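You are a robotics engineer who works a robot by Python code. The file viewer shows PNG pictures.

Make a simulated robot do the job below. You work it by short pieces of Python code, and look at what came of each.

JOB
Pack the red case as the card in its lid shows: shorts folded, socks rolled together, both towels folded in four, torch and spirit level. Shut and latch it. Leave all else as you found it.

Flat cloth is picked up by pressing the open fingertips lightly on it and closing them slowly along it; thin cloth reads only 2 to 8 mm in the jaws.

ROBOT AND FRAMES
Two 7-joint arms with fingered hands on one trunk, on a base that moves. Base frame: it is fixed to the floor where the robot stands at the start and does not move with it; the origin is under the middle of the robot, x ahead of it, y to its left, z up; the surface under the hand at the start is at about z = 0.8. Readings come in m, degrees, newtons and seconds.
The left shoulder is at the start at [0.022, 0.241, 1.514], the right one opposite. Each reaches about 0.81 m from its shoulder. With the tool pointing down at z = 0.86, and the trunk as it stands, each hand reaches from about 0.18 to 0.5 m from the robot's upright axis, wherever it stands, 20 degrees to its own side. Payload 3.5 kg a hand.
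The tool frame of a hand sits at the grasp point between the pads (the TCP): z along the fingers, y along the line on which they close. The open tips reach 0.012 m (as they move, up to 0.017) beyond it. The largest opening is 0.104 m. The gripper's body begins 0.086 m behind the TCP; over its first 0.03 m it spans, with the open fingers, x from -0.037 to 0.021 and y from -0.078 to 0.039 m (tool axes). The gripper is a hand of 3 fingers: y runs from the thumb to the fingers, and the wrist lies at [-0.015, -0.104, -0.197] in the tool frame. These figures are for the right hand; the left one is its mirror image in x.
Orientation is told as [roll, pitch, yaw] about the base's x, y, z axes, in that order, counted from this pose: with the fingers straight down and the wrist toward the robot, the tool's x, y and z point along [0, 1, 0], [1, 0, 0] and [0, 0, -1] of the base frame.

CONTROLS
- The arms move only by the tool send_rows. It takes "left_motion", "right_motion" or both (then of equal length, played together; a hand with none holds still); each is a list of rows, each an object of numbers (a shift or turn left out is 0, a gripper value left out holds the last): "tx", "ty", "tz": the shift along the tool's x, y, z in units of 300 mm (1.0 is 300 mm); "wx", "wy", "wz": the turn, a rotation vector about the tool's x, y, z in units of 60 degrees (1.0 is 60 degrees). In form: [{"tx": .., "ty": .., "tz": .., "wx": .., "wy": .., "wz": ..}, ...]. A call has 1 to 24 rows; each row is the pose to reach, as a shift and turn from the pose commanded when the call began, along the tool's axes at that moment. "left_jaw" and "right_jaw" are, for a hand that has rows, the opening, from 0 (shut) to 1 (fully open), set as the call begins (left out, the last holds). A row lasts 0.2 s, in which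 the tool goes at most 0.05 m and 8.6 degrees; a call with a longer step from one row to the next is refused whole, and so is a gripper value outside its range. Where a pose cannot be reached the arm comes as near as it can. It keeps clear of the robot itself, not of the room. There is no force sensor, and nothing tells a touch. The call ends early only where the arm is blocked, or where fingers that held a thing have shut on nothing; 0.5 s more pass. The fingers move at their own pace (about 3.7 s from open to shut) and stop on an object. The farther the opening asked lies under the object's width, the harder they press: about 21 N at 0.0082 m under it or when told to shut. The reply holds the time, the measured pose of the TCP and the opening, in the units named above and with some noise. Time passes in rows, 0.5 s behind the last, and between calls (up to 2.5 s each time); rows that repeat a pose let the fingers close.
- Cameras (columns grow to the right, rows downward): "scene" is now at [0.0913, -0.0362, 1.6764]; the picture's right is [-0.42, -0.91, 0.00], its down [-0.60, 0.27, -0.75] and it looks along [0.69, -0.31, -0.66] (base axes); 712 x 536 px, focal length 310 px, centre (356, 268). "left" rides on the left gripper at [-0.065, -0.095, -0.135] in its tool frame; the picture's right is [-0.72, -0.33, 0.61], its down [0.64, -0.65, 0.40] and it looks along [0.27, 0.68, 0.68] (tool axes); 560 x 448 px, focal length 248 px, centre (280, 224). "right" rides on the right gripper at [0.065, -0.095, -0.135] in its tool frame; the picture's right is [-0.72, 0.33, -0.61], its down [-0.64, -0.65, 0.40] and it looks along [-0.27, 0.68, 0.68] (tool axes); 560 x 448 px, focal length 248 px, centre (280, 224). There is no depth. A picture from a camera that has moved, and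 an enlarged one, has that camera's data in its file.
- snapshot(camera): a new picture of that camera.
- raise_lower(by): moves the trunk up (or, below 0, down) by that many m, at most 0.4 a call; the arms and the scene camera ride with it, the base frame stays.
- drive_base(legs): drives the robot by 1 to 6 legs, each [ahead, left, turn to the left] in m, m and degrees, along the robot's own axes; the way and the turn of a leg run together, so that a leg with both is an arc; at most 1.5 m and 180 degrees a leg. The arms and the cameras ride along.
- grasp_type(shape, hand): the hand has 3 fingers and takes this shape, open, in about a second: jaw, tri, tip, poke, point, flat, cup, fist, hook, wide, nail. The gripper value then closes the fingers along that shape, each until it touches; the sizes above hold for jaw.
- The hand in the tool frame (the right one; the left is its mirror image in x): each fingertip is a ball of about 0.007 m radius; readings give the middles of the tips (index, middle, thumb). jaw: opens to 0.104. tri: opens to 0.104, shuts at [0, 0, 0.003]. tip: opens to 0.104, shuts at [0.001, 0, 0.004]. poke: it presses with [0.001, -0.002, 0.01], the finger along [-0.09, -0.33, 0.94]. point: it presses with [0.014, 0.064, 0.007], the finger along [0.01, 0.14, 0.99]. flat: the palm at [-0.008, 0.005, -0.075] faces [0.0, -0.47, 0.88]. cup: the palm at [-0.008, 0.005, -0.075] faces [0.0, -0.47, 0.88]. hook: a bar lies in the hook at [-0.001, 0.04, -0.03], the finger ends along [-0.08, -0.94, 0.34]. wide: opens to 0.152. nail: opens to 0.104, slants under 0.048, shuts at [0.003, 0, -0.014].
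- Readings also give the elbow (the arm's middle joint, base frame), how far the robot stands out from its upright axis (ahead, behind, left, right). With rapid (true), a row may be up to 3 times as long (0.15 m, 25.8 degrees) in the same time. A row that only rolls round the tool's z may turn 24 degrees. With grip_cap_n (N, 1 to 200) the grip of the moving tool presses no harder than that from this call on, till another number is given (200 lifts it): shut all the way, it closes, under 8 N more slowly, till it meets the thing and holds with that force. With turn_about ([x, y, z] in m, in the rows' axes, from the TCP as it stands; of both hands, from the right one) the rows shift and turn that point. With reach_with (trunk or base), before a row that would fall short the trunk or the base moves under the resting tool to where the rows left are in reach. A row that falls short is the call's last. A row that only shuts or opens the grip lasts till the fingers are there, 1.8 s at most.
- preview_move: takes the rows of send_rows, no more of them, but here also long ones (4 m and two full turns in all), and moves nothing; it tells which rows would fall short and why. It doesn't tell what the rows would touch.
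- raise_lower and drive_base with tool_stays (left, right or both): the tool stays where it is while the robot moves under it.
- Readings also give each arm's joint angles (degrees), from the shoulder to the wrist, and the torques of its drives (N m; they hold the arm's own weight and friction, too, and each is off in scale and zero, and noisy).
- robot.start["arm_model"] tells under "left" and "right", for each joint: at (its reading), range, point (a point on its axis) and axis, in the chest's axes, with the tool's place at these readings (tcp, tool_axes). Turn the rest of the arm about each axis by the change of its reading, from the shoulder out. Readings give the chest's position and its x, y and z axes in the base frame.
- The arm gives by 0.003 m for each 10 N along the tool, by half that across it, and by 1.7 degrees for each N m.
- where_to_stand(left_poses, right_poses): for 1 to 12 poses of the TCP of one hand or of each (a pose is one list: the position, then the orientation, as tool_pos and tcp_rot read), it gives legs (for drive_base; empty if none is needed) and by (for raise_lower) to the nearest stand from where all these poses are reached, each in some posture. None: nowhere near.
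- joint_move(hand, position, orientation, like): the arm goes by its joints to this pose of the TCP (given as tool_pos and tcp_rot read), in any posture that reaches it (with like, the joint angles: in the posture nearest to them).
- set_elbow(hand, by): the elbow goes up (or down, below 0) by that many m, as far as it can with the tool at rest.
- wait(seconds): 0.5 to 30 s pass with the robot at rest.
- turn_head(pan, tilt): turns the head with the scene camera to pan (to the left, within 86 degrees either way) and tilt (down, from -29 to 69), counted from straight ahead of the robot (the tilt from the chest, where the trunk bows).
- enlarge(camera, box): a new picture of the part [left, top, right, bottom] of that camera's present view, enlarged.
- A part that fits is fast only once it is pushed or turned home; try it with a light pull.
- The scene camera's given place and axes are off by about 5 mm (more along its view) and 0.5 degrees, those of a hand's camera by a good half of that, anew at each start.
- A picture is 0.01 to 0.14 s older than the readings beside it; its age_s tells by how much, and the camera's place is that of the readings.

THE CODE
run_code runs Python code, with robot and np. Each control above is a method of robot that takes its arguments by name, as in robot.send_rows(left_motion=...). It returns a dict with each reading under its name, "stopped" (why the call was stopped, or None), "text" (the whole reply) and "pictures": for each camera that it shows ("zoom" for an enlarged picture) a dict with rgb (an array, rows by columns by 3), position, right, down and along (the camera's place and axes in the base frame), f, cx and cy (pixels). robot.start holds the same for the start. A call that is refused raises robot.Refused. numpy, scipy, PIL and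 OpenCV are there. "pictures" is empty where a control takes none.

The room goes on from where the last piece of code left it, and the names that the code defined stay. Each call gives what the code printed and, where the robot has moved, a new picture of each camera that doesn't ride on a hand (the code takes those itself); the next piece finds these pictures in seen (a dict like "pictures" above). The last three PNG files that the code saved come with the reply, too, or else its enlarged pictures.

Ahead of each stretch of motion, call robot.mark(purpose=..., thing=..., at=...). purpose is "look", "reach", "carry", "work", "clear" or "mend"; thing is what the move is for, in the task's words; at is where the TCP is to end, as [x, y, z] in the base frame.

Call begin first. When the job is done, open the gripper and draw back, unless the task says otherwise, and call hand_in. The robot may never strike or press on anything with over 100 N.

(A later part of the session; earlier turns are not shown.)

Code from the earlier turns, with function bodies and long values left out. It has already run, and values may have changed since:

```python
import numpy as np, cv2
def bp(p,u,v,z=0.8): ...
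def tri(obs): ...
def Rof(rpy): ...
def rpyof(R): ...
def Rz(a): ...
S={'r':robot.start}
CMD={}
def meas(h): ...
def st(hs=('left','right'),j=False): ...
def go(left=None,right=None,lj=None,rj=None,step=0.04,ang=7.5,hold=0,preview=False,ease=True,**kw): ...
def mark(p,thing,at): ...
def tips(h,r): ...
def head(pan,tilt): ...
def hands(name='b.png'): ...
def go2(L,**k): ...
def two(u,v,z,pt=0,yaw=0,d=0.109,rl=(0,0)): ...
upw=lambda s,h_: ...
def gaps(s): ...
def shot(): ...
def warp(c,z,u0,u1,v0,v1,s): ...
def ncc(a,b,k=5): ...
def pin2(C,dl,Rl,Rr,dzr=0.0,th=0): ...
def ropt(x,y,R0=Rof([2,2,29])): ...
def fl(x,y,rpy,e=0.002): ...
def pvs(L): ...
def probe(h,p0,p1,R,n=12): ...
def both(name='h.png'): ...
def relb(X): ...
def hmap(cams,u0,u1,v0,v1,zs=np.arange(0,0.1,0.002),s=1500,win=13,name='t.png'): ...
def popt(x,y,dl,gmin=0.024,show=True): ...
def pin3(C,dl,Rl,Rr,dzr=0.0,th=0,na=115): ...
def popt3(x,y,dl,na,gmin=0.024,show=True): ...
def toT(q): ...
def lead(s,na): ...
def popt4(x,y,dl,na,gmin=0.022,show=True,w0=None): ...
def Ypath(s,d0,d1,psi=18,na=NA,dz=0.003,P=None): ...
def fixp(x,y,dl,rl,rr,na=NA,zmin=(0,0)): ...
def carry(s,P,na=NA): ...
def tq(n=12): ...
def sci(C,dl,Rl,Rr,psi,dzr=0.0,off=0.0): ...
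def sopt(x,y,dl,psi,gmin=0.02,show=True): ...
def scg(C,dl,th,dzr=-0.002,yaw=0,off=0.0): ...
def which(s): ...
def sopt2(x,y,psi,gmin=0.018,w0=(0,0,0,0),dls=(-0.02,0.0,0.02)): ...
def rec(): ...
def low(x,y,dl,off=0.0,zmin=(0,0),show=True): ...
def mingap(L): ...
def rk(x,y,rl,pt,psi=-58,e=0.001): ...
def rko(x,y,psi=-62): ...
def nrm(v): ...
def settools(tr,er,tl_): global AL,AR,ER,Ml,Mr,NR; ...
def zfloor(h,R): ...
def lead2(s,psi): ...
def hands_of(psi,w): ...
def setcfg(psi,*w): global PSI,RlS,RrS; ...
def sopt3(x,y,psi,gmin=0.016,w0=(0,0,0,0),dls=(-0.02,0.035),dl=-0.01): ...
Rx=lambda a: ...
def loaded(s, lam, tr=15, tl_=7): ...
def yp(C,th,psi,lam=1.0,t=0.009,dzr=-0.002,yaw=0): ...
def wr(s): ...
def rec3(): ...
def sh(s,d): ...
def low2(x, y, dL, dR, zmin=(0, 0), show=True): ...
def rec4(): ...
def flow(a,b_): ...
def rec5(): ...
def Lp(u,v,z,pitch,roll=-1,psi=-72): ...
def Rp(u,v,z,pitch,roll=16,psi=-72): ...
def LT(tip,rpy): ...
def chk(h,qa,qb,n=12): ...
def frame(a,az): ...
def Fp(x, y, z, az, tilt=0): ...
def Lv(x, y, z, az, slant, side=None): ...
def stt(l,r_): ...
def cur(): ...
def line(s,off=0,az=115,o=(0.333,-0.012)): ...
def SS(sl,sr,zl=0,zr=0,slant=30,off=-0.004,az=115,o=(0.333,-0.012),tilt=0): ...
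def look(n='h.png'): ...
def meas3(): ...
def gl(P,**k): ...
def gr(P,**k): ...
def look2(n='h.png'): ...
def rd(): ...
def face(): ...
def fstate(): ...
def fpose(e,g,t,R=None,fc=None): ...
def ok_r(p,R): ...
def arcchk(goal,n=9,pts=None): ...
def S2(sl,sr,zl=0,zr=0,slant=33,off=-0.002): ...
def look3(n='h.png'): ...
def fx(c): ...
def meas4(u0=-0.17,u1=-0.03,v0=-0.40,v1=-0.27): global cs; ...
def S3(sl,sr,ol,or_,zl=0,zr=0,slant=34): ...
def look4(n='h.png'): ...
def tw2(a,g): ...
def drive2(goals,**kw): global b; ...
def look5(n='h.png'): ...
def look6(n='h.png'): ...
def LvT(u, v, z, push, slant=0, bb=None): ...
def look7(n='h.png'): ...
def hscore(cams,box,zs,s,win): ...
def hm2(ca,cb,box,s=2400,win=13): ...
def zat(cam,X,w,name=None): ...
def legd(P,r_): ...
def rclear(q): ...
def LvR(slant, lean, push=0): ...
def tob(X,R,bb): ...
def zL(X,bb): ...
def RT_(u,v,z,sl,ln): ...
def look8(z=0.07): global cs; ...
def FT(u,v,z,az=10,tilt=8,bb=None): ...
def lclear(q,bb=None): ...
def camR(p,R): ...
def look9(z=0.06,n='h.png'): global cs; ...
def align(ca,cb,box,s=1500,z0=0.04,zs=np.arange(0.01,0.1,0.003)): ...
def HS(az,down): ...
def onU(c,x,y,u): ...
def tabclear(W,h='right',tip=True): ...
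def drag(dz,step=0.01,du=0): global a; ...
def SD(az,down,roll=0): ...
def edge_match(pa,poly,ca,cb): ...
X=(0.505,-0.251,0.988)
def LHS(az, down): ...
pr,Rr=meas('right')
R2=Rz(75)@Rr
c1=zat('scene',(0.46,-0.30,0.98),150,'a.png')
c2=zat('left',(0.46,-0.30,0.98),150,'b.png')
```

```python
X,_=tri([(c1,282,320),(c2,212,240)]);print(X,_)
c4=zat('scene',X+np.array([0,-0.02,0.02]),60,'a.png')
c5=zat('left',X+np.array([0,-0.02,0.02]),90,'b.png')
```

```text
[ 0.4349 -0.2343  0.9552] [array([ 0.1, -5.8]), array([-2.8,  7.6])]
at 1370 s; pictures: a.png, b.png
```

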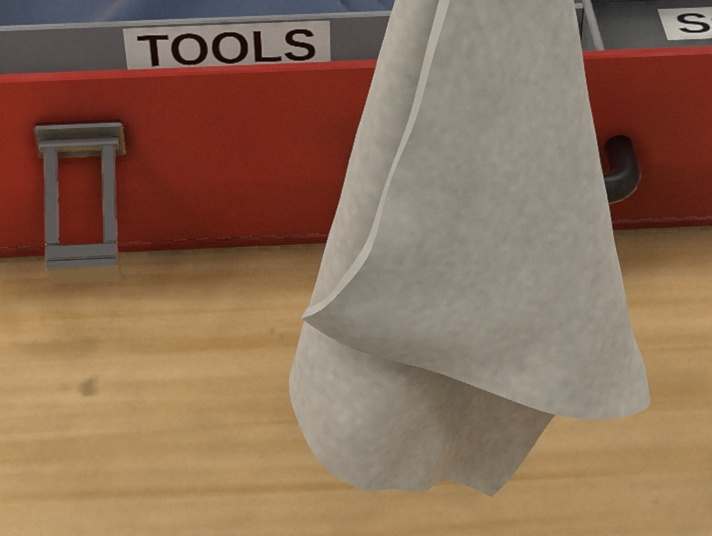

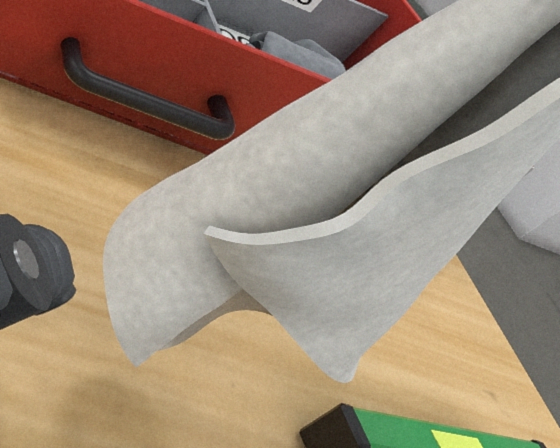

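```python
print(tri([(c4,303,318),(c5,206,231)]))
def curve3(ca,pa,cb,pb):
    pb=np.array(pb,float)
    t=np.linspace(0,len(pb)-1,300)
    pbd=np.c_[np.interp(t,range(len(pb)),pb[:,0]),np.interp(t,range(len(pb)),pb[:,1])]
    out=[]
    for p in pa:
        best=None
        for q in pbd:
            X,e=tri([(ca,p[0],p[1]),(cb,q[0],q[1])])
            ee=sum(np.linalg.norm(x) for x in e)
            if best is None or ee<best[0]: best=(ee,X,q)
        out.append(best); print(p,np.round(best[1],4),np.round(best[2]),round(best[0],1))
    return out
curve3(c4,[(325,305),(350,278),(370,245),(385,200),(400,150),(420,90),(440,10)],c5,[(206,231),(250,240),(300,233),(340,220),(395,178),(450,152),(500,126),(558,88)])
print('lower edge')
curve3(c4,[(330,337),(380,357),(440,373),(500,396),(560,415),(620,416),(648,403)],c5,[(206,231),(222,268),(250,295),(280,320),(310,355),(335,380),(350,381),(356,368)])
print('back')
curve3(c4,[(290,385),(310,450),(350,485),(400,489),(493,495),(550,417)],c5,[(130,203),(105,255),(112,320),(135,365),(175,343),(215,318),(250,308),(270,312)])
```

```text
(array([ 0.4352, -0.2348,  0.9579]), [array([ 0.1, -3.5]), array([-1.2,  3. ])])
(325, 305) [ 0.4333 -0.2422  0.9633] [233. 236.] 0.0
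(350, 278) [ 0.4257 -0.2503  0.9805] [291. 234.] 0.2
(370, 245) [ 0.4238 -0.2568  0.995 ] [339. 220.] 0.2
(385, 200) [ 0.4272 -0.2618  1.0098] [380. 190.] 0.2
(400, 150) [ 0.4272 -0.2664  1.0283] [435. 159.] 0.4
(420, 90) [ 0.4267 -0.2721  1.0499] [508. 121.] 0.4
(440, 10) [ 0.4335 -0.2791  1.0673] [558.  88.] 30.2
lower edge
(330, 337) [ 0.4297 -0.2434  0.9524] [220. 263.] 0.3
(380, 357) [ 0.4245 -0.2598  0.947 ] [253. 298.] 0.0
(440, 373) [ 0.4247 -0.2801  0.9384] [285. 326.] 0.0
(500, 396) [ 0.4231 -0.3008  0.9281] [314. 359.] 0.0
(560, 415) [ 0.4272 -0.3229  0.9147] [335. 380.] 2.9
(620, 416) [ 0.4421 -0.3478  0.8978] [342. 380.] 0.0
(648, 403) [ 0.4842 -0.3684  0.8639] [297. 340.] 0.2
back
(290, 385) [ 0.4015 -0.2295  0.9572] [214. 318.] 0.2
(310, 450) [ 0.4107 -0.2351  0.9186] [156. 353.] 0.2
(350, 485) [ 0.4255 -0.249   0.8864] [135. 365.] 3.0
(400, 489) [ 0.4428 -0.2681  0.8647] [139. 363.] 0.1
(493, 495) [ 0.4781 -0.3084  0.8224] [150. 357.] 0.0
(550, 417) [ 0.4907 -0.3313  0.8525] [217. 317.] 0.0
at 1370 s; pictures: none, as the robot has not moved
```

```python
def sil(c,p,q,z):
    a=bp(c,p[0],p[1],z);b=bp(c,q[0],q[1],z)
    return a[:2],b[:2]
for z in (0.96,0.98,1.0):
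    L=[sil(c4,(375,60),(312,290),z),sil(c5,(400,35),(200,160),z),sil(c5,(540,45),(400,165),z)]
    print(z,[(np.round(a,3),np.round(b,3)) for a,b in L])
    # circle tangent
    import itertools
    for sg in itertools.product([1,-1],repeat=3):
        A=[];bb=[]
        for (a,b),s in zip(L,sg):
            d=(b-a)/np.linalg.norm(b-a);n=np.array([-d[1],d[0]])
            A.append([n[0],n[1],-s]);bb.append(n@a)
        x=np.linalg.solve(np.array(A),np.array(bb))
        if 0<x[2]<0.04: print('  ',sg,np.round(x,4))
```

```text
0.96 [(array([ 0.584, -0.268]), array([ 0.445, -0.238])), (array([ 0.665, -0.446]), array([ 0.471, -0.241])), (array([ 0.758, -0.633]), array([ 0.522, -0.367]))]
   (1, 1, -1) [ 0.4622 -0.2652  0.0229]
   (-1, 1, -1) [ 0.4104 -0.2087  0.0216]
0.98 [(array([ 0.553, -0.266]), array([ 0.421, -0.238])), (array([ 0.618, -0.402]), array([ 0.446, -0.221])), (array([ 0.7  , -0.567]), array([ 0.491, -0.332]))]
   (1, 1, -1) [ 0.4623 -0.268   0.0209]
   (-1, 1, -1) [ 0.4151 -0.2165  0.0197]
1.0 [(array([ 0.522, -0.264]), array([ 0.397, -0.238])), (array([ 0.571, -0.358]), array([ 0.421, -0.2  ])), (array([ 0.642, -0.502]), array([ 0.46 , -0.297]))]
   (1, 1, -1) [ 0.4624 -0.2709  0.0189]
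   (-1, 1, -1) [ 0.4198 -0.2243  0.0178]
at 1370 s; pictures: none, as the robot has not moved
```

```python
RL=LHS(-86,10)
W=[(np.array([0.420,-0.19,0.985]),LHS(-84,12)),(np.array([0.421,-0.215,0.976]),RL)]
print(go(left=W+[(np.array([0.413,-0.261,0.972]),RL)],preview=True)['text'] if False else go(left=W+[(np.array([0.413,-0.261,0.972]),RL)],preview=True))
mark('reach','white towel corner',(0.413,-0.261,0.972))
go(left=W,lj=0.038,step=0.03,ang=6)
st(('left',),j=True)
X=np.array([0.43,-0.245,0.97])
c4=zat('scene',X,60,'a.png')
c5=zat('left',X,90,'b.png')
```

```text
every row is in reach
left T [ 0.4211 -0.214   0.9763] rpy [-80.   -0.2   3.8] err mm [0.1 1.  0.3] w 0.0372
   q [40.2, 16.8, -33.9, 78.6, 83.0, -27.0, 31.7] tq [11.39, 0.96, 3.15, 5.3, 0.25, 0.63, -0.01] elbow [0.0495 0.0909 0.977 ]
t 1371.4 base [-0.1866 -0.227   0.7   ] chest z 1.2116
at 1372 s; pictures: scene, a.png, b.png
```

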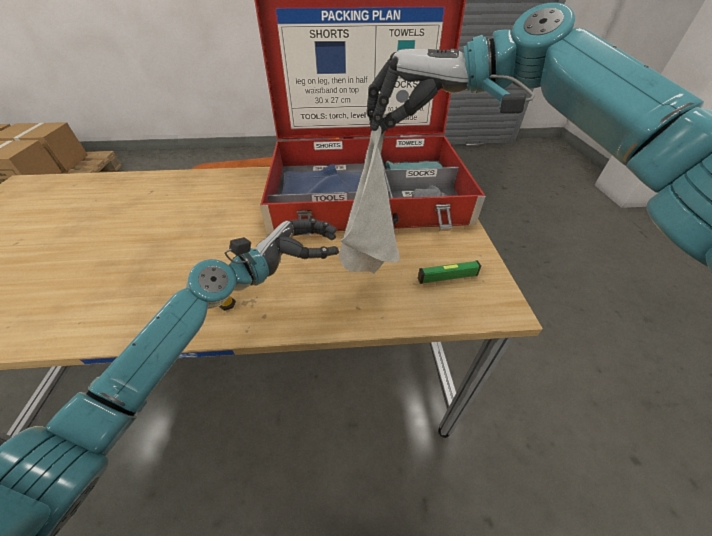

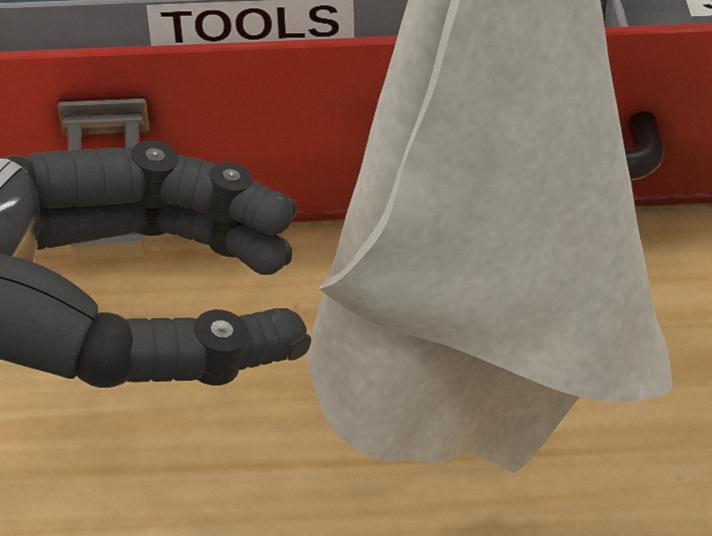

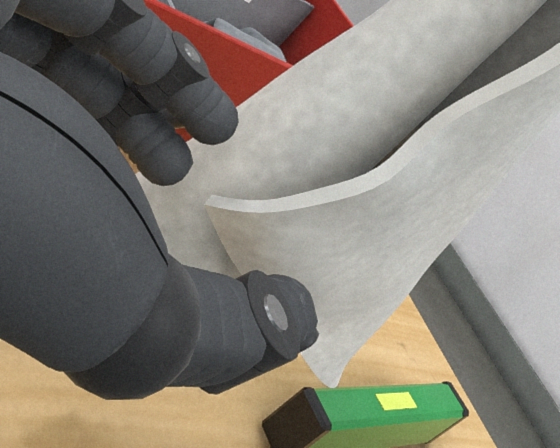

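```python
print('corner',tri([(c4,321,289),(c5,208,201)]))
print('index',tri([(c4,278,212),(c5,208,117)]))
print('middle',tri([(c4,270,253),(c5,163,157)]))
print('thumb',tri([(c4,288,332),(c5,292,325)]))
print(tips('left',S['r']))
curve3(c4,[(345,275),(370,245),(390,205),(402,160),(420,110)],c5,[(208,201),(260,205),(320,196),(378,180),(430,130),(480,100),(558,55)])
curve3(c4,[(345,308),(400,330),(450,345),(500,368)],c5,[(208,201),(222,245),(240,275),(300,350),(330,385)])
```

```text
corner (array([ 0.4413, -0.2328,  0.9572]), [array([-0.5, -8.2]), array([-2.7,  9.9])])
index (array([ 0.4517, -0.2197,  0.9789]), [array([-0. , -0.1]), array([-0. ,  0.2])])
middle (array([ 0.4502, -0.2162,  0.963 ]), [array([-0. , -0.4]), array([-0.1,  0.5])])
thumb (array([ 0.3927, -0.2219,  0.9768]), [array([-0.2,  2.5]), array([ 1.2, -3.7])])
[[ 0.4473 -0.2184  0.9818]
 [ 0.4474 -0.214   0.9647]
 [ 0.395  -0.2184  0.9756]]
(345, 275) [ 0.4505 -0.2412  0.9525] [208. 201.] 4.0
(370, 245) [ 0.434  -0.2494  0.9776] [306. 198.] 0.2
(390, 205) [ 0.4275 -0.2557  0.9986] [387. 171.] 0.1
(402, 160) [ 0.4305 -0.2598  1.0136] [433. 128.] 0.0
(420, 110) [ 0.4293 -0.2652  1.0329] [505.  86.] 0.4
(345, 308) [ 0.4315 -0.2405  0.9532] [228. 255.] 0.0
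(400, 330) [ 0.431  -0.2588  0.9428] [252. 290.] 0.2
(450, 345) [ 0.4329 -0.2761  0.9334] [269. 312.] 0.2
(500, 368) [ 0.428  -0.2931  0.9261] [297. 346.] 0.2
at 1372 s; pictures: none, as the robot has not moved
```

```python
go(left=[(np.array([0.422,-0.238,0.972]),RL),(np.array([0.418,-0.260,0.970]),RL)],step=0.015)
go(left=[(np.array([0.427,-0.261,0.970]),RL)],lj=0.0,step=0.002,hold=2,grip_cap_n=20)
st(('left',))
X=np.array([0.43,-0.255,0.97])
c4=zat('scene',X,60,'a.png')
c5=zat('left',X,90,'b.png')
```

```text
left T [ 0.4269 -0.2596  0.9704] rpy [-80.   -0.2   3.9] err mm [-0.1  1.4  0.4] w 0.0
t 1377.0 base [-0.1866 -0.227   0.7   ] chest z 1.2116
at 1377 s; pictures: scene, a.png, b.png
```

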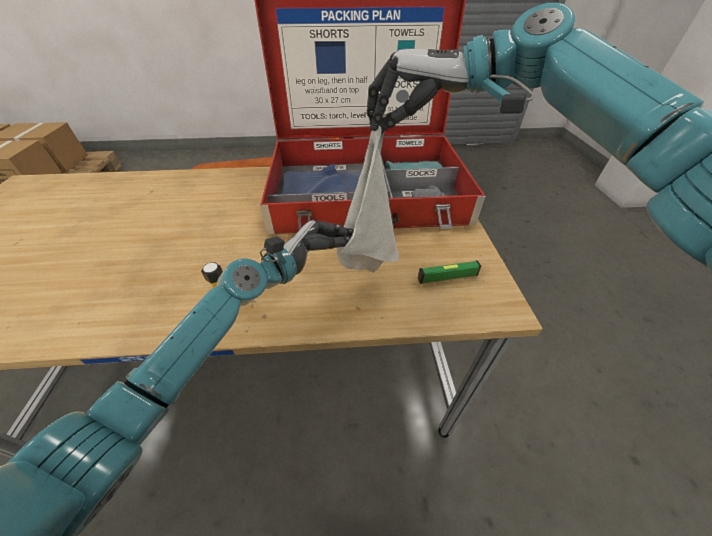

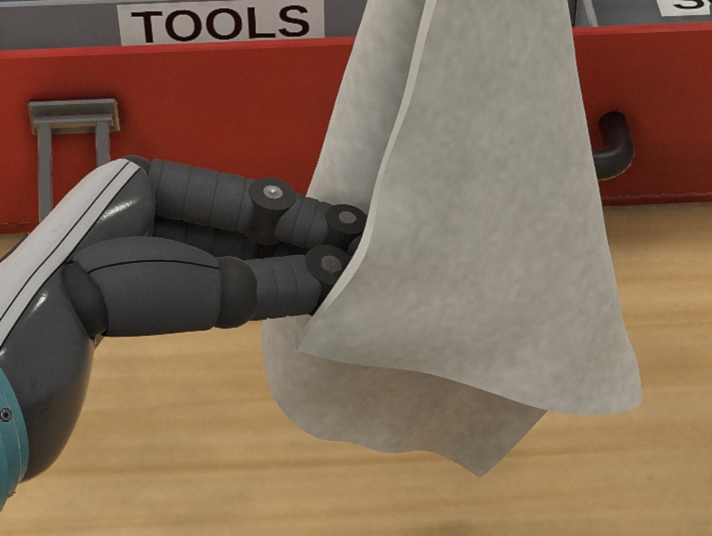

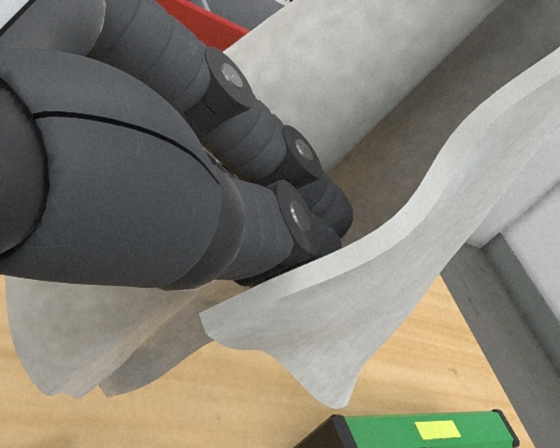

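```python
X=np.array([0.42,-0.255,0.97])
c4=zat('scene',X,60,'a.png')
c5=zat('left',X,90,'b.png')
c6=zat('right',X,70,'c.png')
```

```text
at 1379 s; pictures: a.png, b.png, c.png
```

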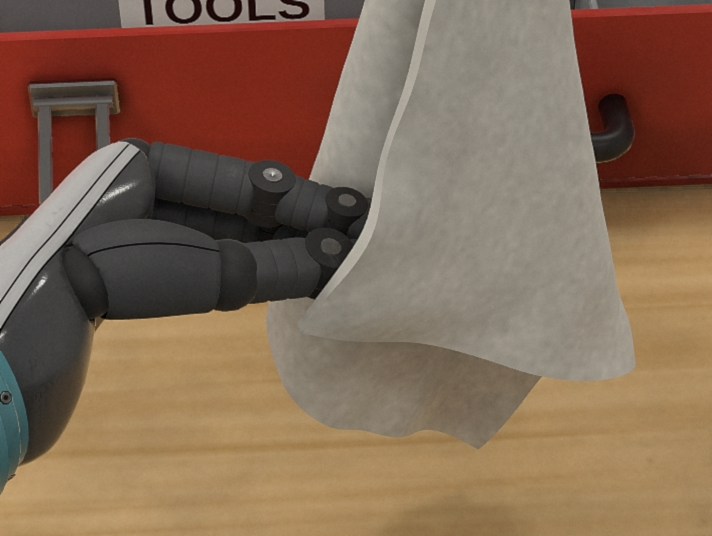

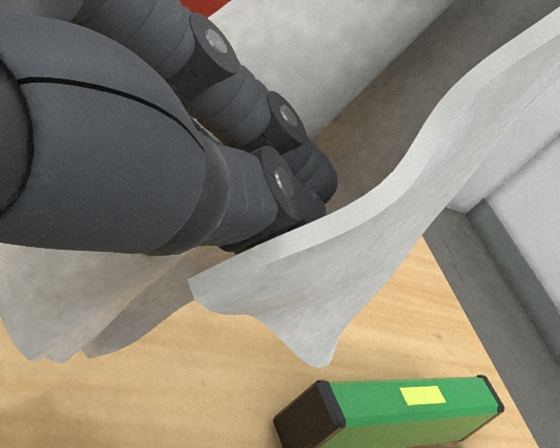

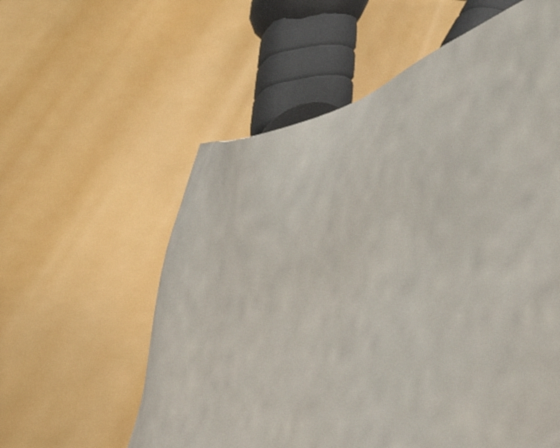

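```python
print('corner',tri([(c4,300,330),(c5,192,287),(c6,202,143)]))
mark('mend','white towel corner',(0.413,-0.215,0.966))
go(left=[(np.array([0.427,-0.225,0.970]),RL)],step=0.015)
go(left=[(np.array([0.413,-0.215,0.966]),RL)],lj=0.05,step=0.003,hold=1)
st(('left',))
X=np.array([0.43,-0.245,0.97])
c4=zat('scene',X,60,'a.png')
c5=zat('left',X,90,'b.png')
```

```text
corner (array([ 0.4067, -0.2339,  0.9599]), [array([-3.2, -4.3]), array([-0.4,  2.3]), array([-7.1,  5.3])])
left T [ 0.4133 -0.2139  0.9661] rpy [-80.   -0.2   3.9] err mm [0.3 1.1 0.1] w 0.0479
t 1381.3 base [-0.1866 -0.227   0.7   ] chest z 1.2114
at 1382 s; pictures: scene, a.png, b.png
```

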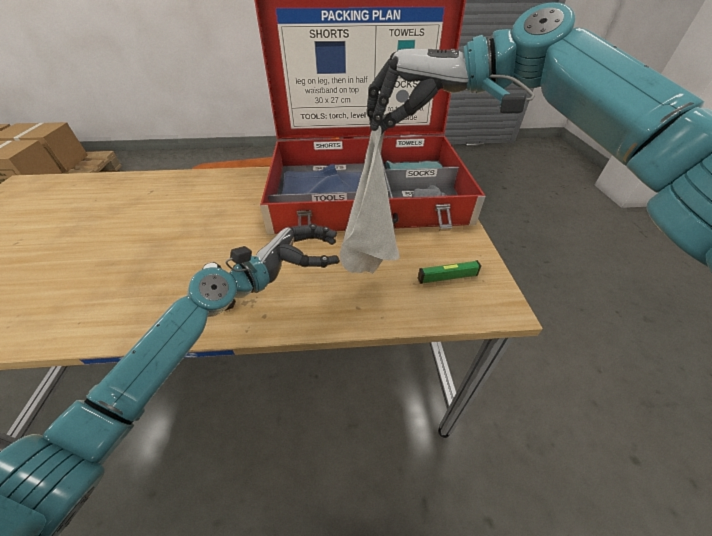

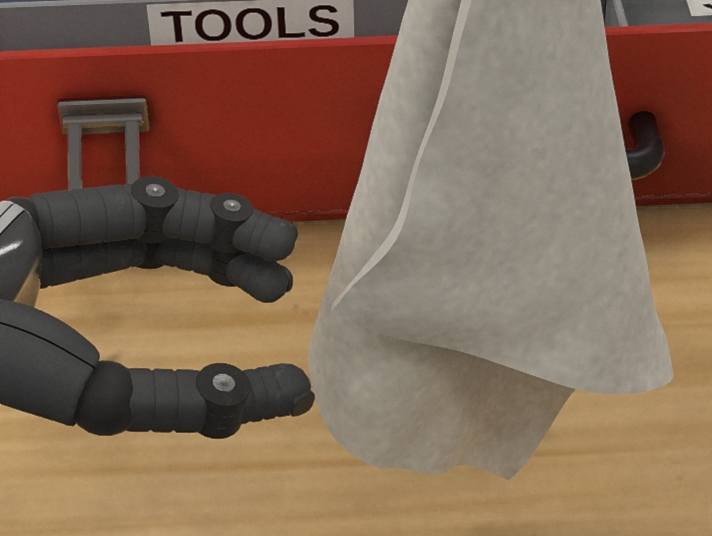

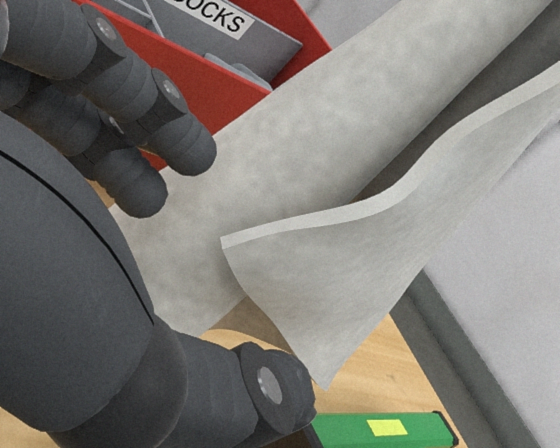

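```python
c4=zat('scene',X,60,'a.png')
c5=zat('left',X,90,'b.png')
```

```text
at 1382 s; pictures: a.png, b.png
```

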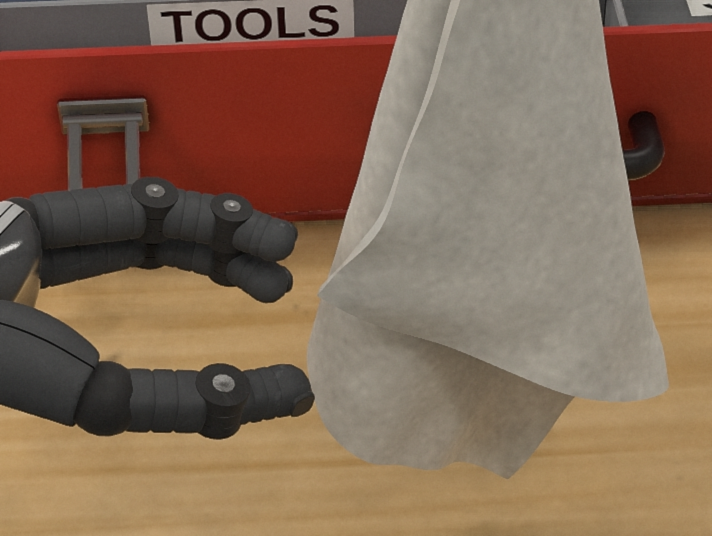

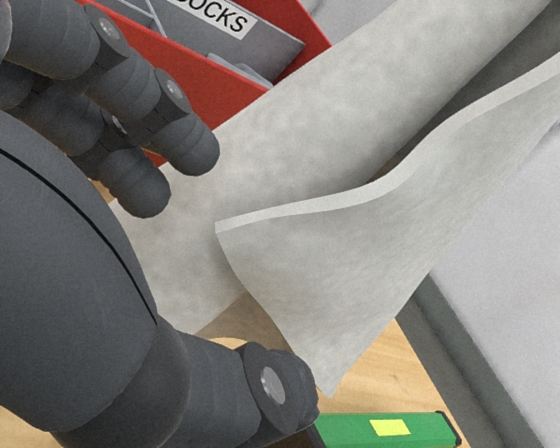

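```python
print('corner',tri([(c4,319,294),(c5,216,228)]))
print('index',tri([(c4,278,239),(c5,192,150)]))
print('middle',tri([(c4,271,281),(c5,144,190)]))
print(tips('left',S['r']))
curve3(c4,[(345,267),(370,238),(388,200),(402,160),(420,110)],c5,[(216,228),(260,217),(320,206),(378,190),(430,141),(480,106),(558,62)])
curve3(c4,[(345,314),(400,334),(450,349),(500,370)],c5,[(216,228),(228,262),(247,290),(290,345),(330,397)])
for z in (0.96,0.98):
    L=[sil(c4,(392,60),(325,290),z),sil(c5,(400,0),(220,130),z),sil(c5,(500,65),(390,165),z)]
    for sg in [(1,1,-1)]:
        A=[];bb=[]
        for (a,b),s in zip(L,sg):
            d=(b-a)/np.linalg.norm(b-a);n=np.array([-d[1],d[0]])
            A.append([n[0],n[1],-s]);bb.append(n@a)
        x=np.linalg.solve(np.array(A),np.array(bb))
        print(z,sg,np.round(x,4))
```

```text
corner (array([ 0.4342, -0.232 ,  0.9583]), [array([-0.3, -2.2]), array([-0.6,  2.7])])
index (array([ 0.4483, -0.2193,  0.9702]), [array([-0.1, -0.2]), array([-0. ,  0.3])])
middle (array([ 0.448 , -0.2159,  0.9528]), [array([-0.2, -1. ]), array([-0.3,  1.3])])
[[ 0.4453 -0.2166  0.9717]
 [ 0.4454 -0.2132  0.9549]
 [ 0.3806 -0.2188  0.9661]]
(345, 267) [ 0.4329 -0.241   0.9695] [267. 216.] 0.2
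(370, 238) [ 0.4261 -0.2492  0.9867] [343. 200.] 0.0
(388, 200) [ 0.4251 -0.255   1.0024] [401. 168.] 0.4
(402, 160) [ 0.4279 -0.2596  1.0154] [444. 131.] 0.4
(420, 110) [ 0.4275 -0.2651  1.0339] [513.  88.] 0.4
(345, 314) [ 0.4289 -0.2404  0.9527] [231. 266.] 0.0
(400, 334) [ 0.4281 -0.2587  0.9435] [256. 302.] 0.0
(450, 349) [ 0.4286 -0.2757  0.9351] [277. 328.] 0.0
(500, 370) [ 0.425  -0.2927  0.9277] [302. 360.] 0.2
0.96 (1, 1, -1) [ 0.4623 -0.2631  0.0219]
0.98 (1, 1, -1) [ 0.4626 -0.2667  0.0203]
at 1382 s; pictures: none, as the robot has not moved
```

```python
mark('reach','white towel corner',(0.413,-0.266,0.966))
go(left=[(np.array([0.411,-0.231,0.966]),RL),(np.array([0.401,-0.242,0.966]),RL),(np.array([0.394,-0.251,0.966]),RL),(np.array([0.393,-0.266,0.966]),RL)],step=0.008)
X=np.array([0.42,-0.255,0.97])
c4=zat('scene',X,60,'a.png')
c5=zat('left',X,90,'b.png')
```

```text
at 1385 s; pictures: scene, a.png, b.png
```

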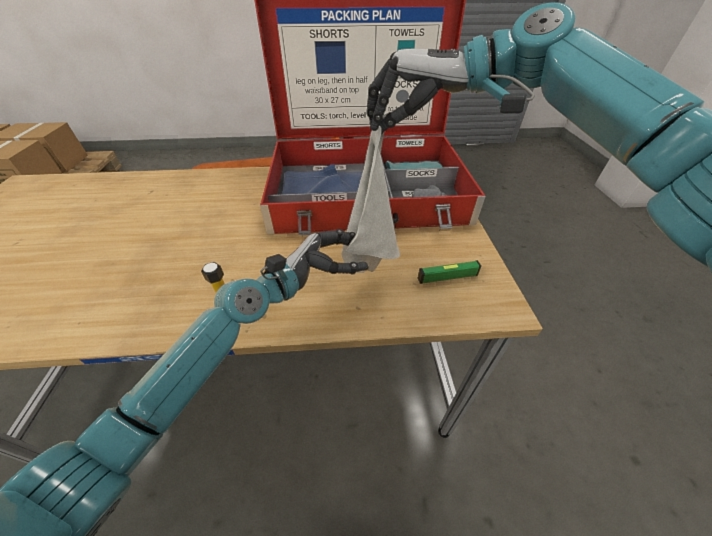

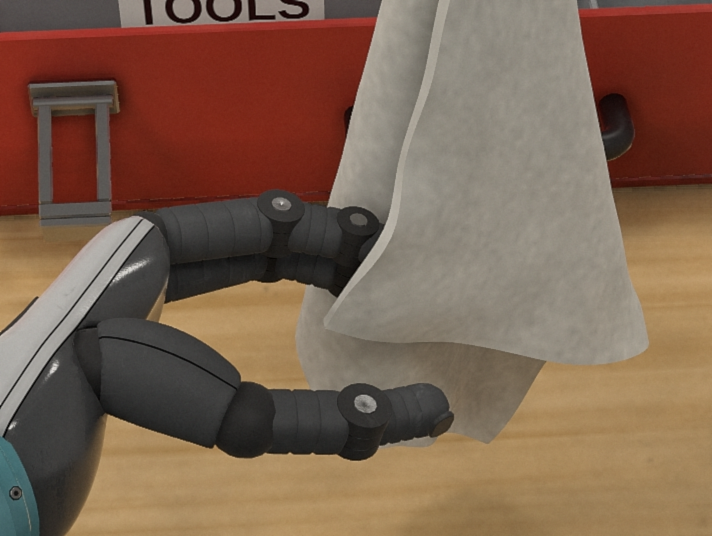

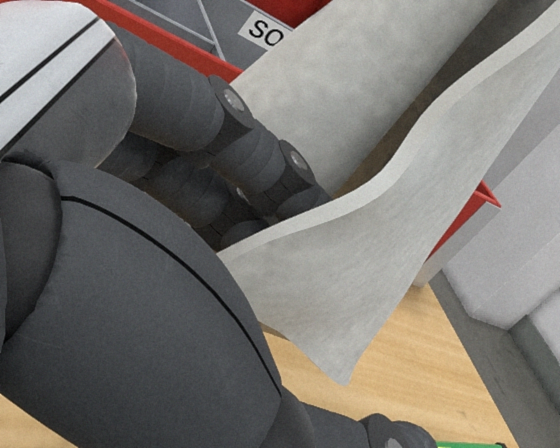

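```python
go(left=[(np.array([0.415,-0.2675,0.966]),RL)],lj=0.0,step=0.0025,hold=2,grip_cap_n=20,ease=False)
st(('left',))
c4=zat('scene',X,60,'a.png')
c5=zat('left',X,90,'b.png')
```

```text
left T [ 0.4151 -0.2664  0.9667] rpy [-79.9  -0.2   3.9] err mm [0.1 1.1 0.7] w 0.0
t 1387.9 base [-0.1866 -0.227   0.7   ] chest z 1.2114
at 1388 s; pictures: scene, a.png, b.png
```

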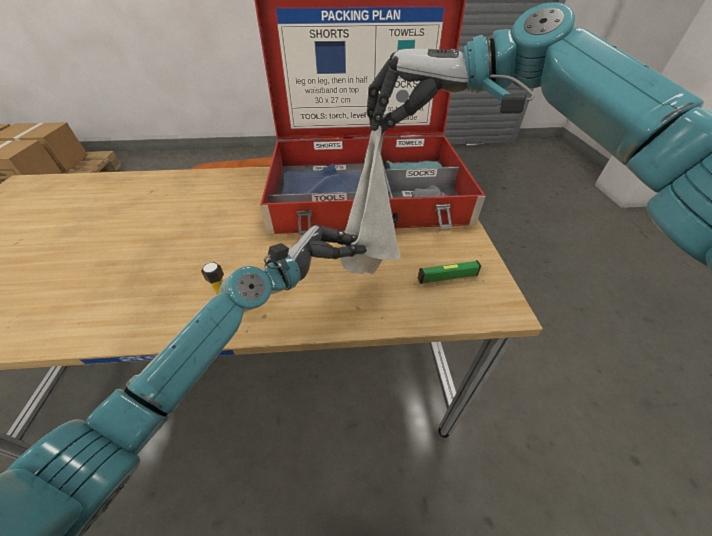

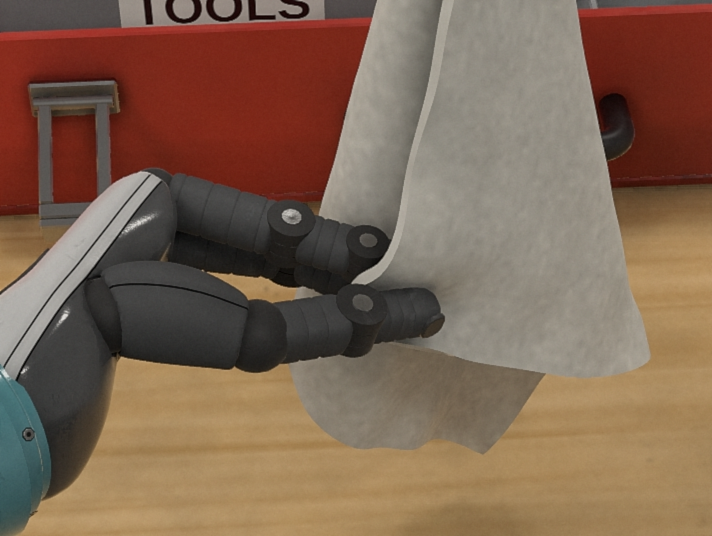

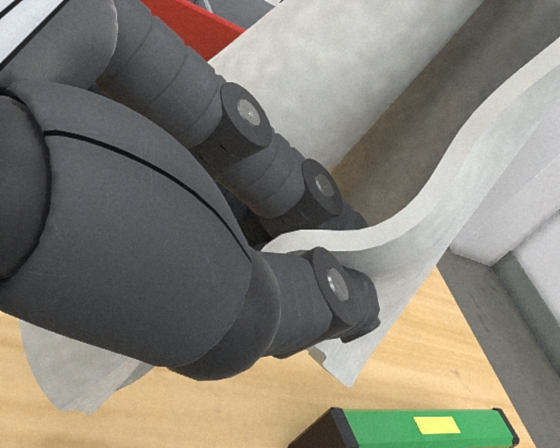

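```python
from scipy.spatial.transform import Rotation as Rot, Slerp
pr,Rr=CMD['right'] if isinstance(CMD['right'],tuple) else meas('right'); pl,Rl=CMD['left'] if isinstance(CMD['left'],tuple) else meas('left')
print(pr,pl,np.linalg.norm(pr-pl))
print(two(0.56,-0.22,1.085,pt=-15,d=0.104))
tgt=two(0.56,-0.22,1.085,pt=-15,d=0.104)
Rf=Rof([0,-15,0])
d0=(pl-pr);n0=np.linalg.norm(d0);d0=d0/n0;d1=np.array([0,1.,0])
om=np.arccos(d0@d1)
sl=Slerp([0,1],Rot.from_matrix([Rl,Rf]));sr=Slerp([0,1],Rot.from_matrix([Rr,Rf]))
WL=[];WR=[]
for t in np.linspace(0,1,7)[1:]:
    d=(np.sin((1-t)*om)*d0+np.sin(t*om)*d1)/np.sin(om)
    p=pr+(np.array([0.56,-0.324,1.085])-pr)*np.array([t,t,t**1.6])
    q=p+d*(n0-0.012*np.sin(np.pi*t)**0.5+(0.206-n0)*t)
    WR.append((p,sr(t).as_matrix()));WL.append((q,sl(t).as_matrix()))
    print(np.round(p,3),np.round(q,3))
print(go(left=WL,right=WR,preview=True))
```

```text
[ 0.461 -0.299  1.175] [ 0.415  -0.2675  0.966 ] 0.21630822915460252
((array([ 0.56 , -0.116,  1.085]), [0, -15, 0]), (array([ 0.56 , -0.324,  1.085]), [0, -15, 0]))
[ 0.478 -0.303  1.17 ] [ 0.436 -0.226  0.983]
[ 0.494 -0.307  1.159] [ 0.459 -0.19   0.999]
[ 0.511 -0.312  1.145] [ 0.483 -0.161  1.018]
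[ 0.527 -0.316  1.128] [ 0.508 -0.139  1.039]
[ 0.544 -0.32   1.108] [ 0.533 -0.126  1.062]
[ 0.56  -0.324  1.085] [ 0.56  -0.118  1.085]
every row is in reach
at 1389 s; pictures: scene
```

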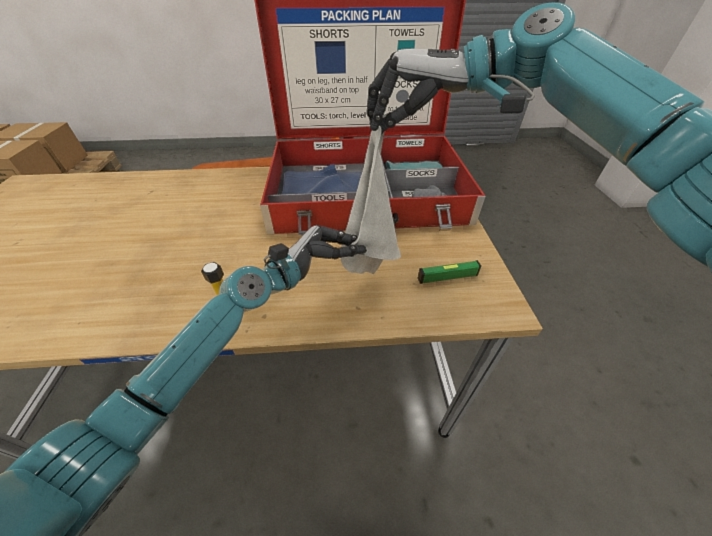

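```python
mark('carry','white towel',(0.56,-0.324,1.085))
go(left=WL,right=WR,step=0.02,ang=5.5)
st(j=True)
head(-5,52)
c1=zat('scene',(0.56,-0.22,0.95),130,'a.png')
hands('b.png')
```

```text
left T [ 0.5598 -0.1172  1.0852] rpy [ -0.1 -15.2   0.1] err mm [-0.2  0.8  0.2] w 0.0
   q [87.7, 6.3, -55.8, 49.0, 30.3, -64.1, 36.9] tq [15.79, 0.34, 3.58, 3.23, -0.35, 0.61, 0.06] elbow [0.1706 0.03   1.177 ]
right T [ 0.5608 -0.3232  1.0852] rpy [ -0.  -15.    0.2] err mm [0.8 0.8 0.2] w 0.0
   q [112.7, 8.7, -118.7, 50.4, 76.6, -43.3, 57.5] tq [22.16, 0.65, 4.81, -2.96, -0.29, 0.35, 0.07] elbow [ 0.1699 -0.4815  1.279 ]
t 1392.8 base [-0.1866 -0.227   0.7   ] chest z 1.2127
at 1394 s; pictures: scene, a.png, b.png
```

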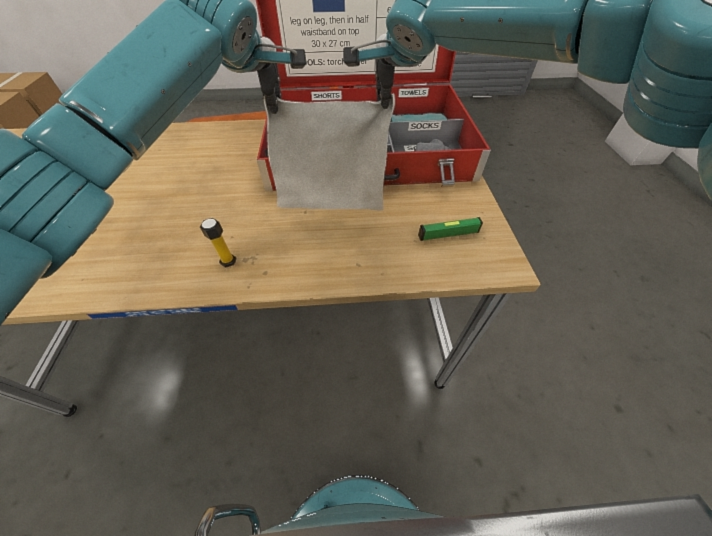

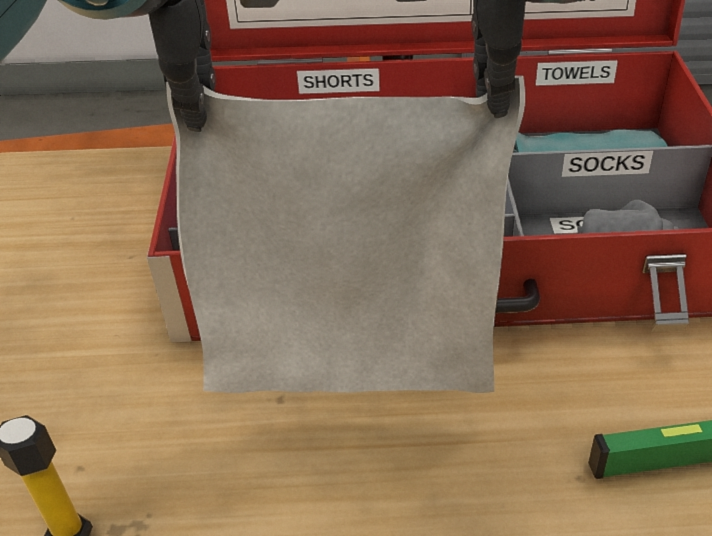

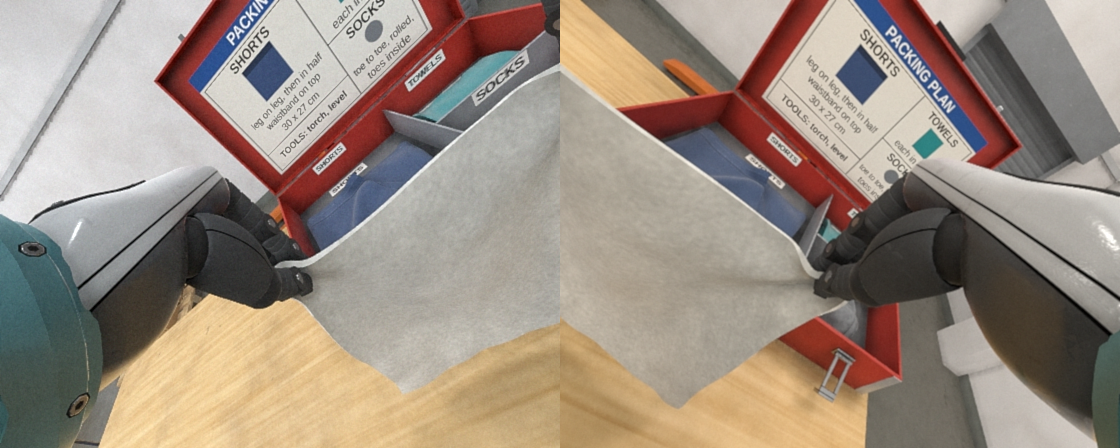

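```python
c1=zat('scene',(0.56,-0.22,0.95),110,'a.png')
c2=zat('left',(0.57,-0.2,0.95),170,'b.png')
c3=zat('right',(0.57,-0.24,0.95),170,'c.png')
```

```text
at 1396 s; pictures: a.png, b.png, c.png
```

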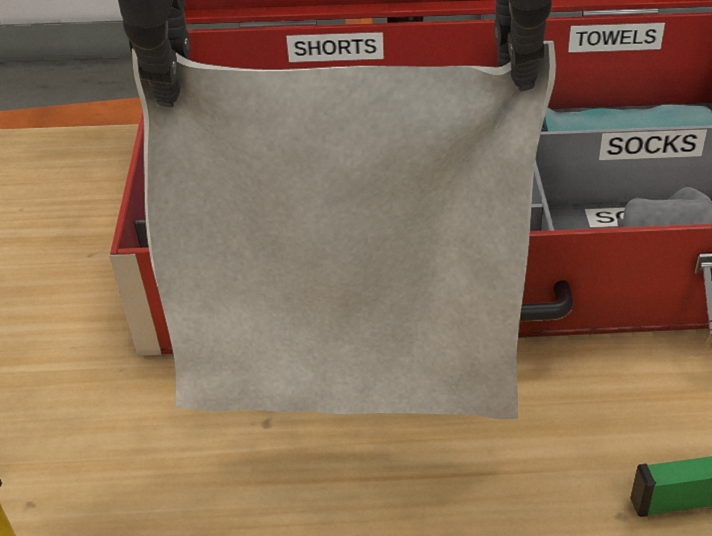

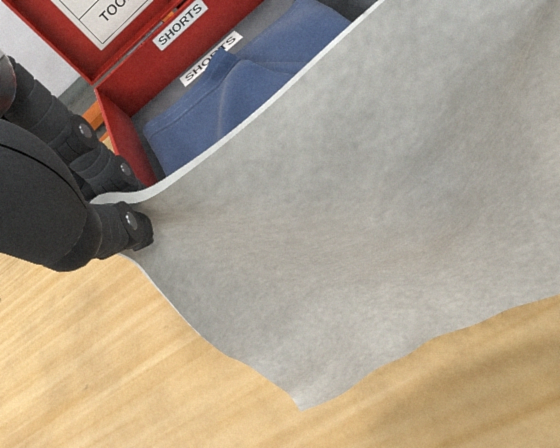

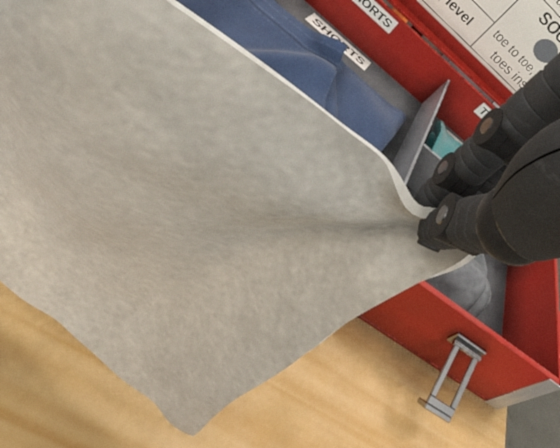

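```python
print(tri([(c1,177,408),(c2,302,409)]))
print(tri([(c1,518,418),(c3,192,434)]))
# top corners, assume plane u=0.555
def onplane(c,x,y,u):
    a=bp(c,x,y,0.8);b=bp(c,x,y,1.2);t=(u-a[0])/(b[0]-a[0]);return a+t*(b-a)
for p in [(133,50),(552,42),(340,67),(167,95),(526,80)]:
    print(p,onplane(c1,*p,0.555))
```

```text
(array([ 0.5497, -0.0783,  0.8441]), [array([0.9, 0.1]), array([-0.9,  0.4])])
(array([ 0.5315, -0.3345,  0.8353]), [array([-0.1,  0. ]), array([0.1, 0. ])])
(133, 50) [ 0.555  -0.1034  1.0978]
(552, 42) [ 0.555  -0.3394  1.0951]
(340, 67) [ 0.555  -0.2181  1.0851]
(167, 95) [ 0.555  -0.117   1.0726]
(526, 80) [ 0.555  -0.3261  1.0745]
at 1396 s; pictures: none, as the robot has not moved
```

```python
L=[two(0.578,-0.222,1.058,pt=-15,d=0.107),two(0.56,-0.222,1.036,pt=-15,d=0.108),two(0.52,-0.222,1.003,pt=-15,d=0.108),two(0.47,-0.222,0.967,pt=-15,d=0.108),two(0.425,-0.222,0.937,pt=-12,d=0.108),two(0.385,-0.222,0.922,pt=-10,d=0.108)]
print(go2(L,preview=True))
mark('work','white towel',(0.385,-0.33,0.922))
go2(L,step=0.018)
st(j=True)
c1=zat('scene',(0.50,-0.22,0.83),110,'a.png')
hands('b.png')
```

```text
Traceback (most recent call last):
  File "code565", line 2, in <module>
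    print(go2(L,preview=True))
          ~~~^^^^^^^^^^^^^^^^
  File "code257", line 5, in go2
    W=[two(*x) for x in L]; return go(left=[w[0] for w in W],right=[w[1] for w in W],**k)
       ~~~^^^^
TypeError: two() missing 1 required positional argument: 'z'
at 1396 s; pictures: none, as the robot has not moved
```

```python
L=[(0.578,-0.222,1.058,-15,0,0.107),(0.56,-0.222,1.036,-15,0,0.108),(0.52,-0.222,1.003,-15,0,0.108),(0.47,-0.222,0.967,-15,0,0.108),(0.425,-0.222,0.937,-12,0,0.108),(0.385,-0.222,0.922,-10,0,0.108)]
t=go2(L,preview=True);print(t)
assert 'every row' in t
mark('work','white towel',(0.385,-0.33,0.922))
go2(L,step=0.018)
st(j=True)
c1=zat('scene',(0.50,-0.22,0.83),110,'a.png')
hands('b.png')
```

```text
every row is in reach
left T [ 0.385  -0.1132  0.9221] rpy [ -0.1 -10.4   0.3] err mm [0.  0.8 0.1] w 0.0
   q [59.5, 27.0, -62.8, 102.1, 17.0, -80.0, 61.7] tq [11.98, 1.5, 5.14, 2.15, -0.75, 0.02, -0.11] elbow [0.0982 0.1339 1.049 ]
right T [ 0.3863 -0.329   0.9225] rpy [  0.2 -10.3  -0. ] err mm [1.3 1.  0.5] w 0.0
   q [103.6, 27.0, -120.1, 102.8, 35.7, -60.8, 102.3] tq [17.17, 1.03, 6.19, -1.59, -0.28, -0.49, -0.08] elbow [ 0.1565 -0.5757  1.227 ]
t 1399.8 base [-0.1866 -0.227   0.7   ] chest z 1.2118
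at 1400 s; pictures: scene, a.png, b.png
```

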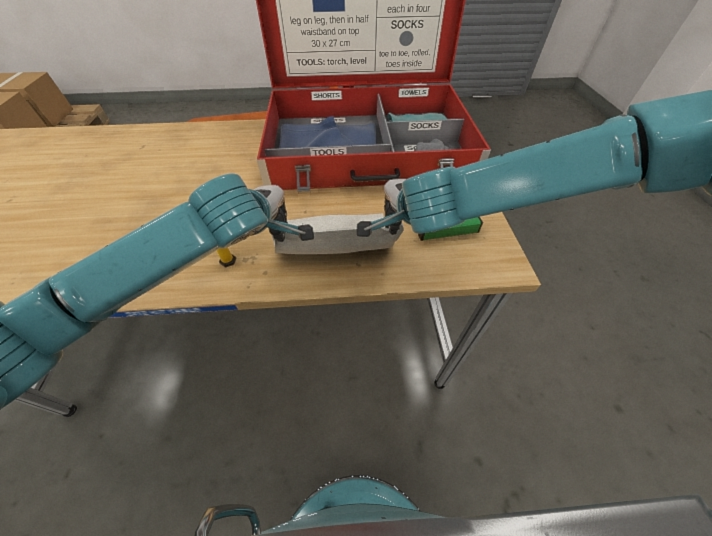

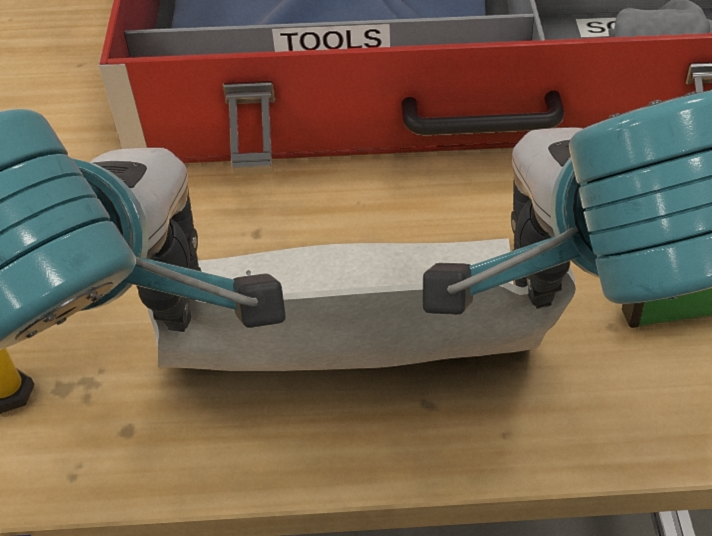

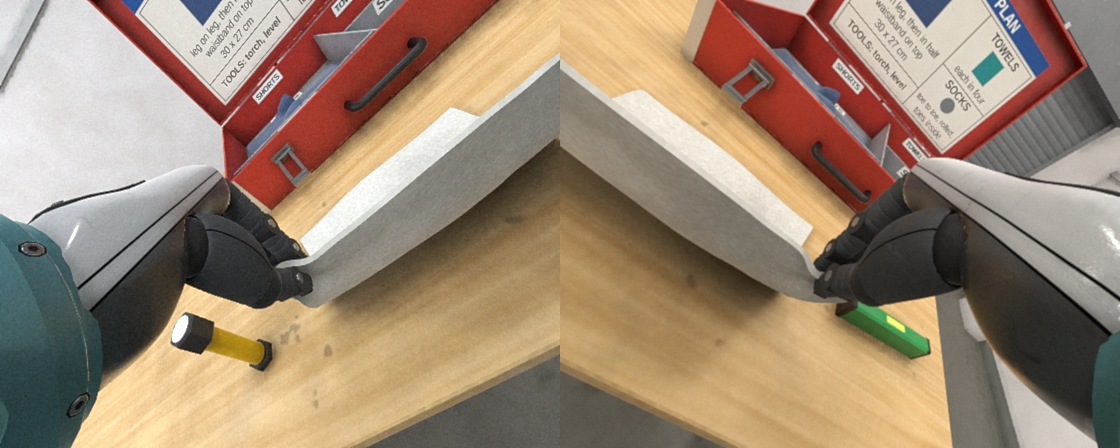

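```python
c2=zat('left',(0.56,-0.2,0.805),130,'b.png')
c3=zat('right',(0.56,-0.22,0.805),130,'c.png')
for p in [(200,261),(280,249),(340,243),(420,243),(508,238)]:
    print(p,bp(c1,*p,0.806))
```

```text
(200, 261) [ 0.5431 -0.0964  0.806 ]
(280, 249) [ 0.5527 -0.1582  0.806 ]
(340, 243) [ 0.5564 -0.2054  0.806 ]
(420, 243) [ 0.5522 -0.2684  0.806 ]
(508, 238) [ 0.5534 -0.3384  0.806 ]
at 1400 s; pictures: b.png, c.png
```

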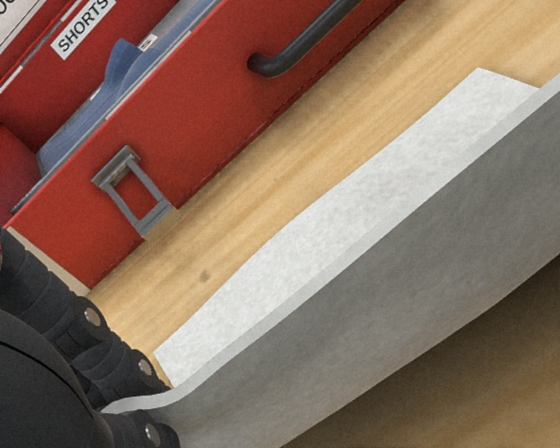

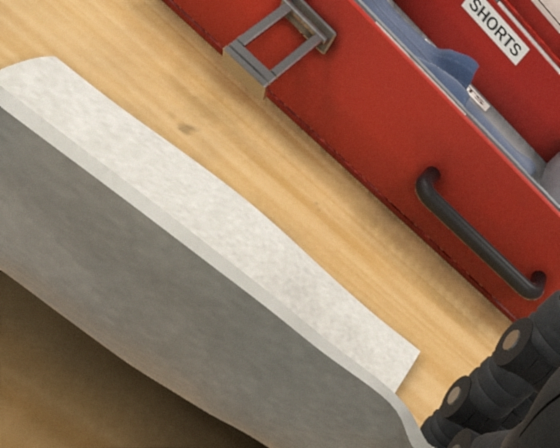

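```python
print('L corner',tri([(c2,155,354),(c3,53,56)]),bp(c2,155,354,0.806),bp(c3,53,56,0.806))
print('R corner',tri([(c1,508,238),(c2,477,68),(c3,419,351)]),bp(c2,477,68,0.806),bp(c3,419,351,0.806))
print(bp(c2,270,240,0.806),bp(c3,240,195,0.806))
print('side R',bp(c2,537,88,0.806),bp(c3,397,390,0.806),'side L',bp(c3,0,68,0.806),bp(c2,174,386,0.806))
```

```text
L corner (array([ 0.5432, -0.0802,  0.8043]), [array([-0.6, -0.8]), array([-1. ,  0.9])]) [ 0.5401 -0.0811  0.806 ] [ 0.5423 -0.0812  0.806 ]
R corner (array([ 0.5559, -0.3388,  0.804 ]), [array([-0.1, -0.2]), array([0.2, 0.2]), array([0., 0.])]) [ 0.5537 -0.3375  0.806 ] [ 0.5534 -0.3382  0.806 ]
[ 0.5548 -0.1885  0.806 ] [ 0.5558 -0.1915  0.806 ]
side R [ 0.5098 -0.3357  0.806 ] [ 0.5109 -0.3373  0.806 ] side L [ 0.5099 -0.083   0.806 ] [ 0.5041 -0.0846  0.806 ]
at 1400 s; pictures: none, as the robot has not moved
```

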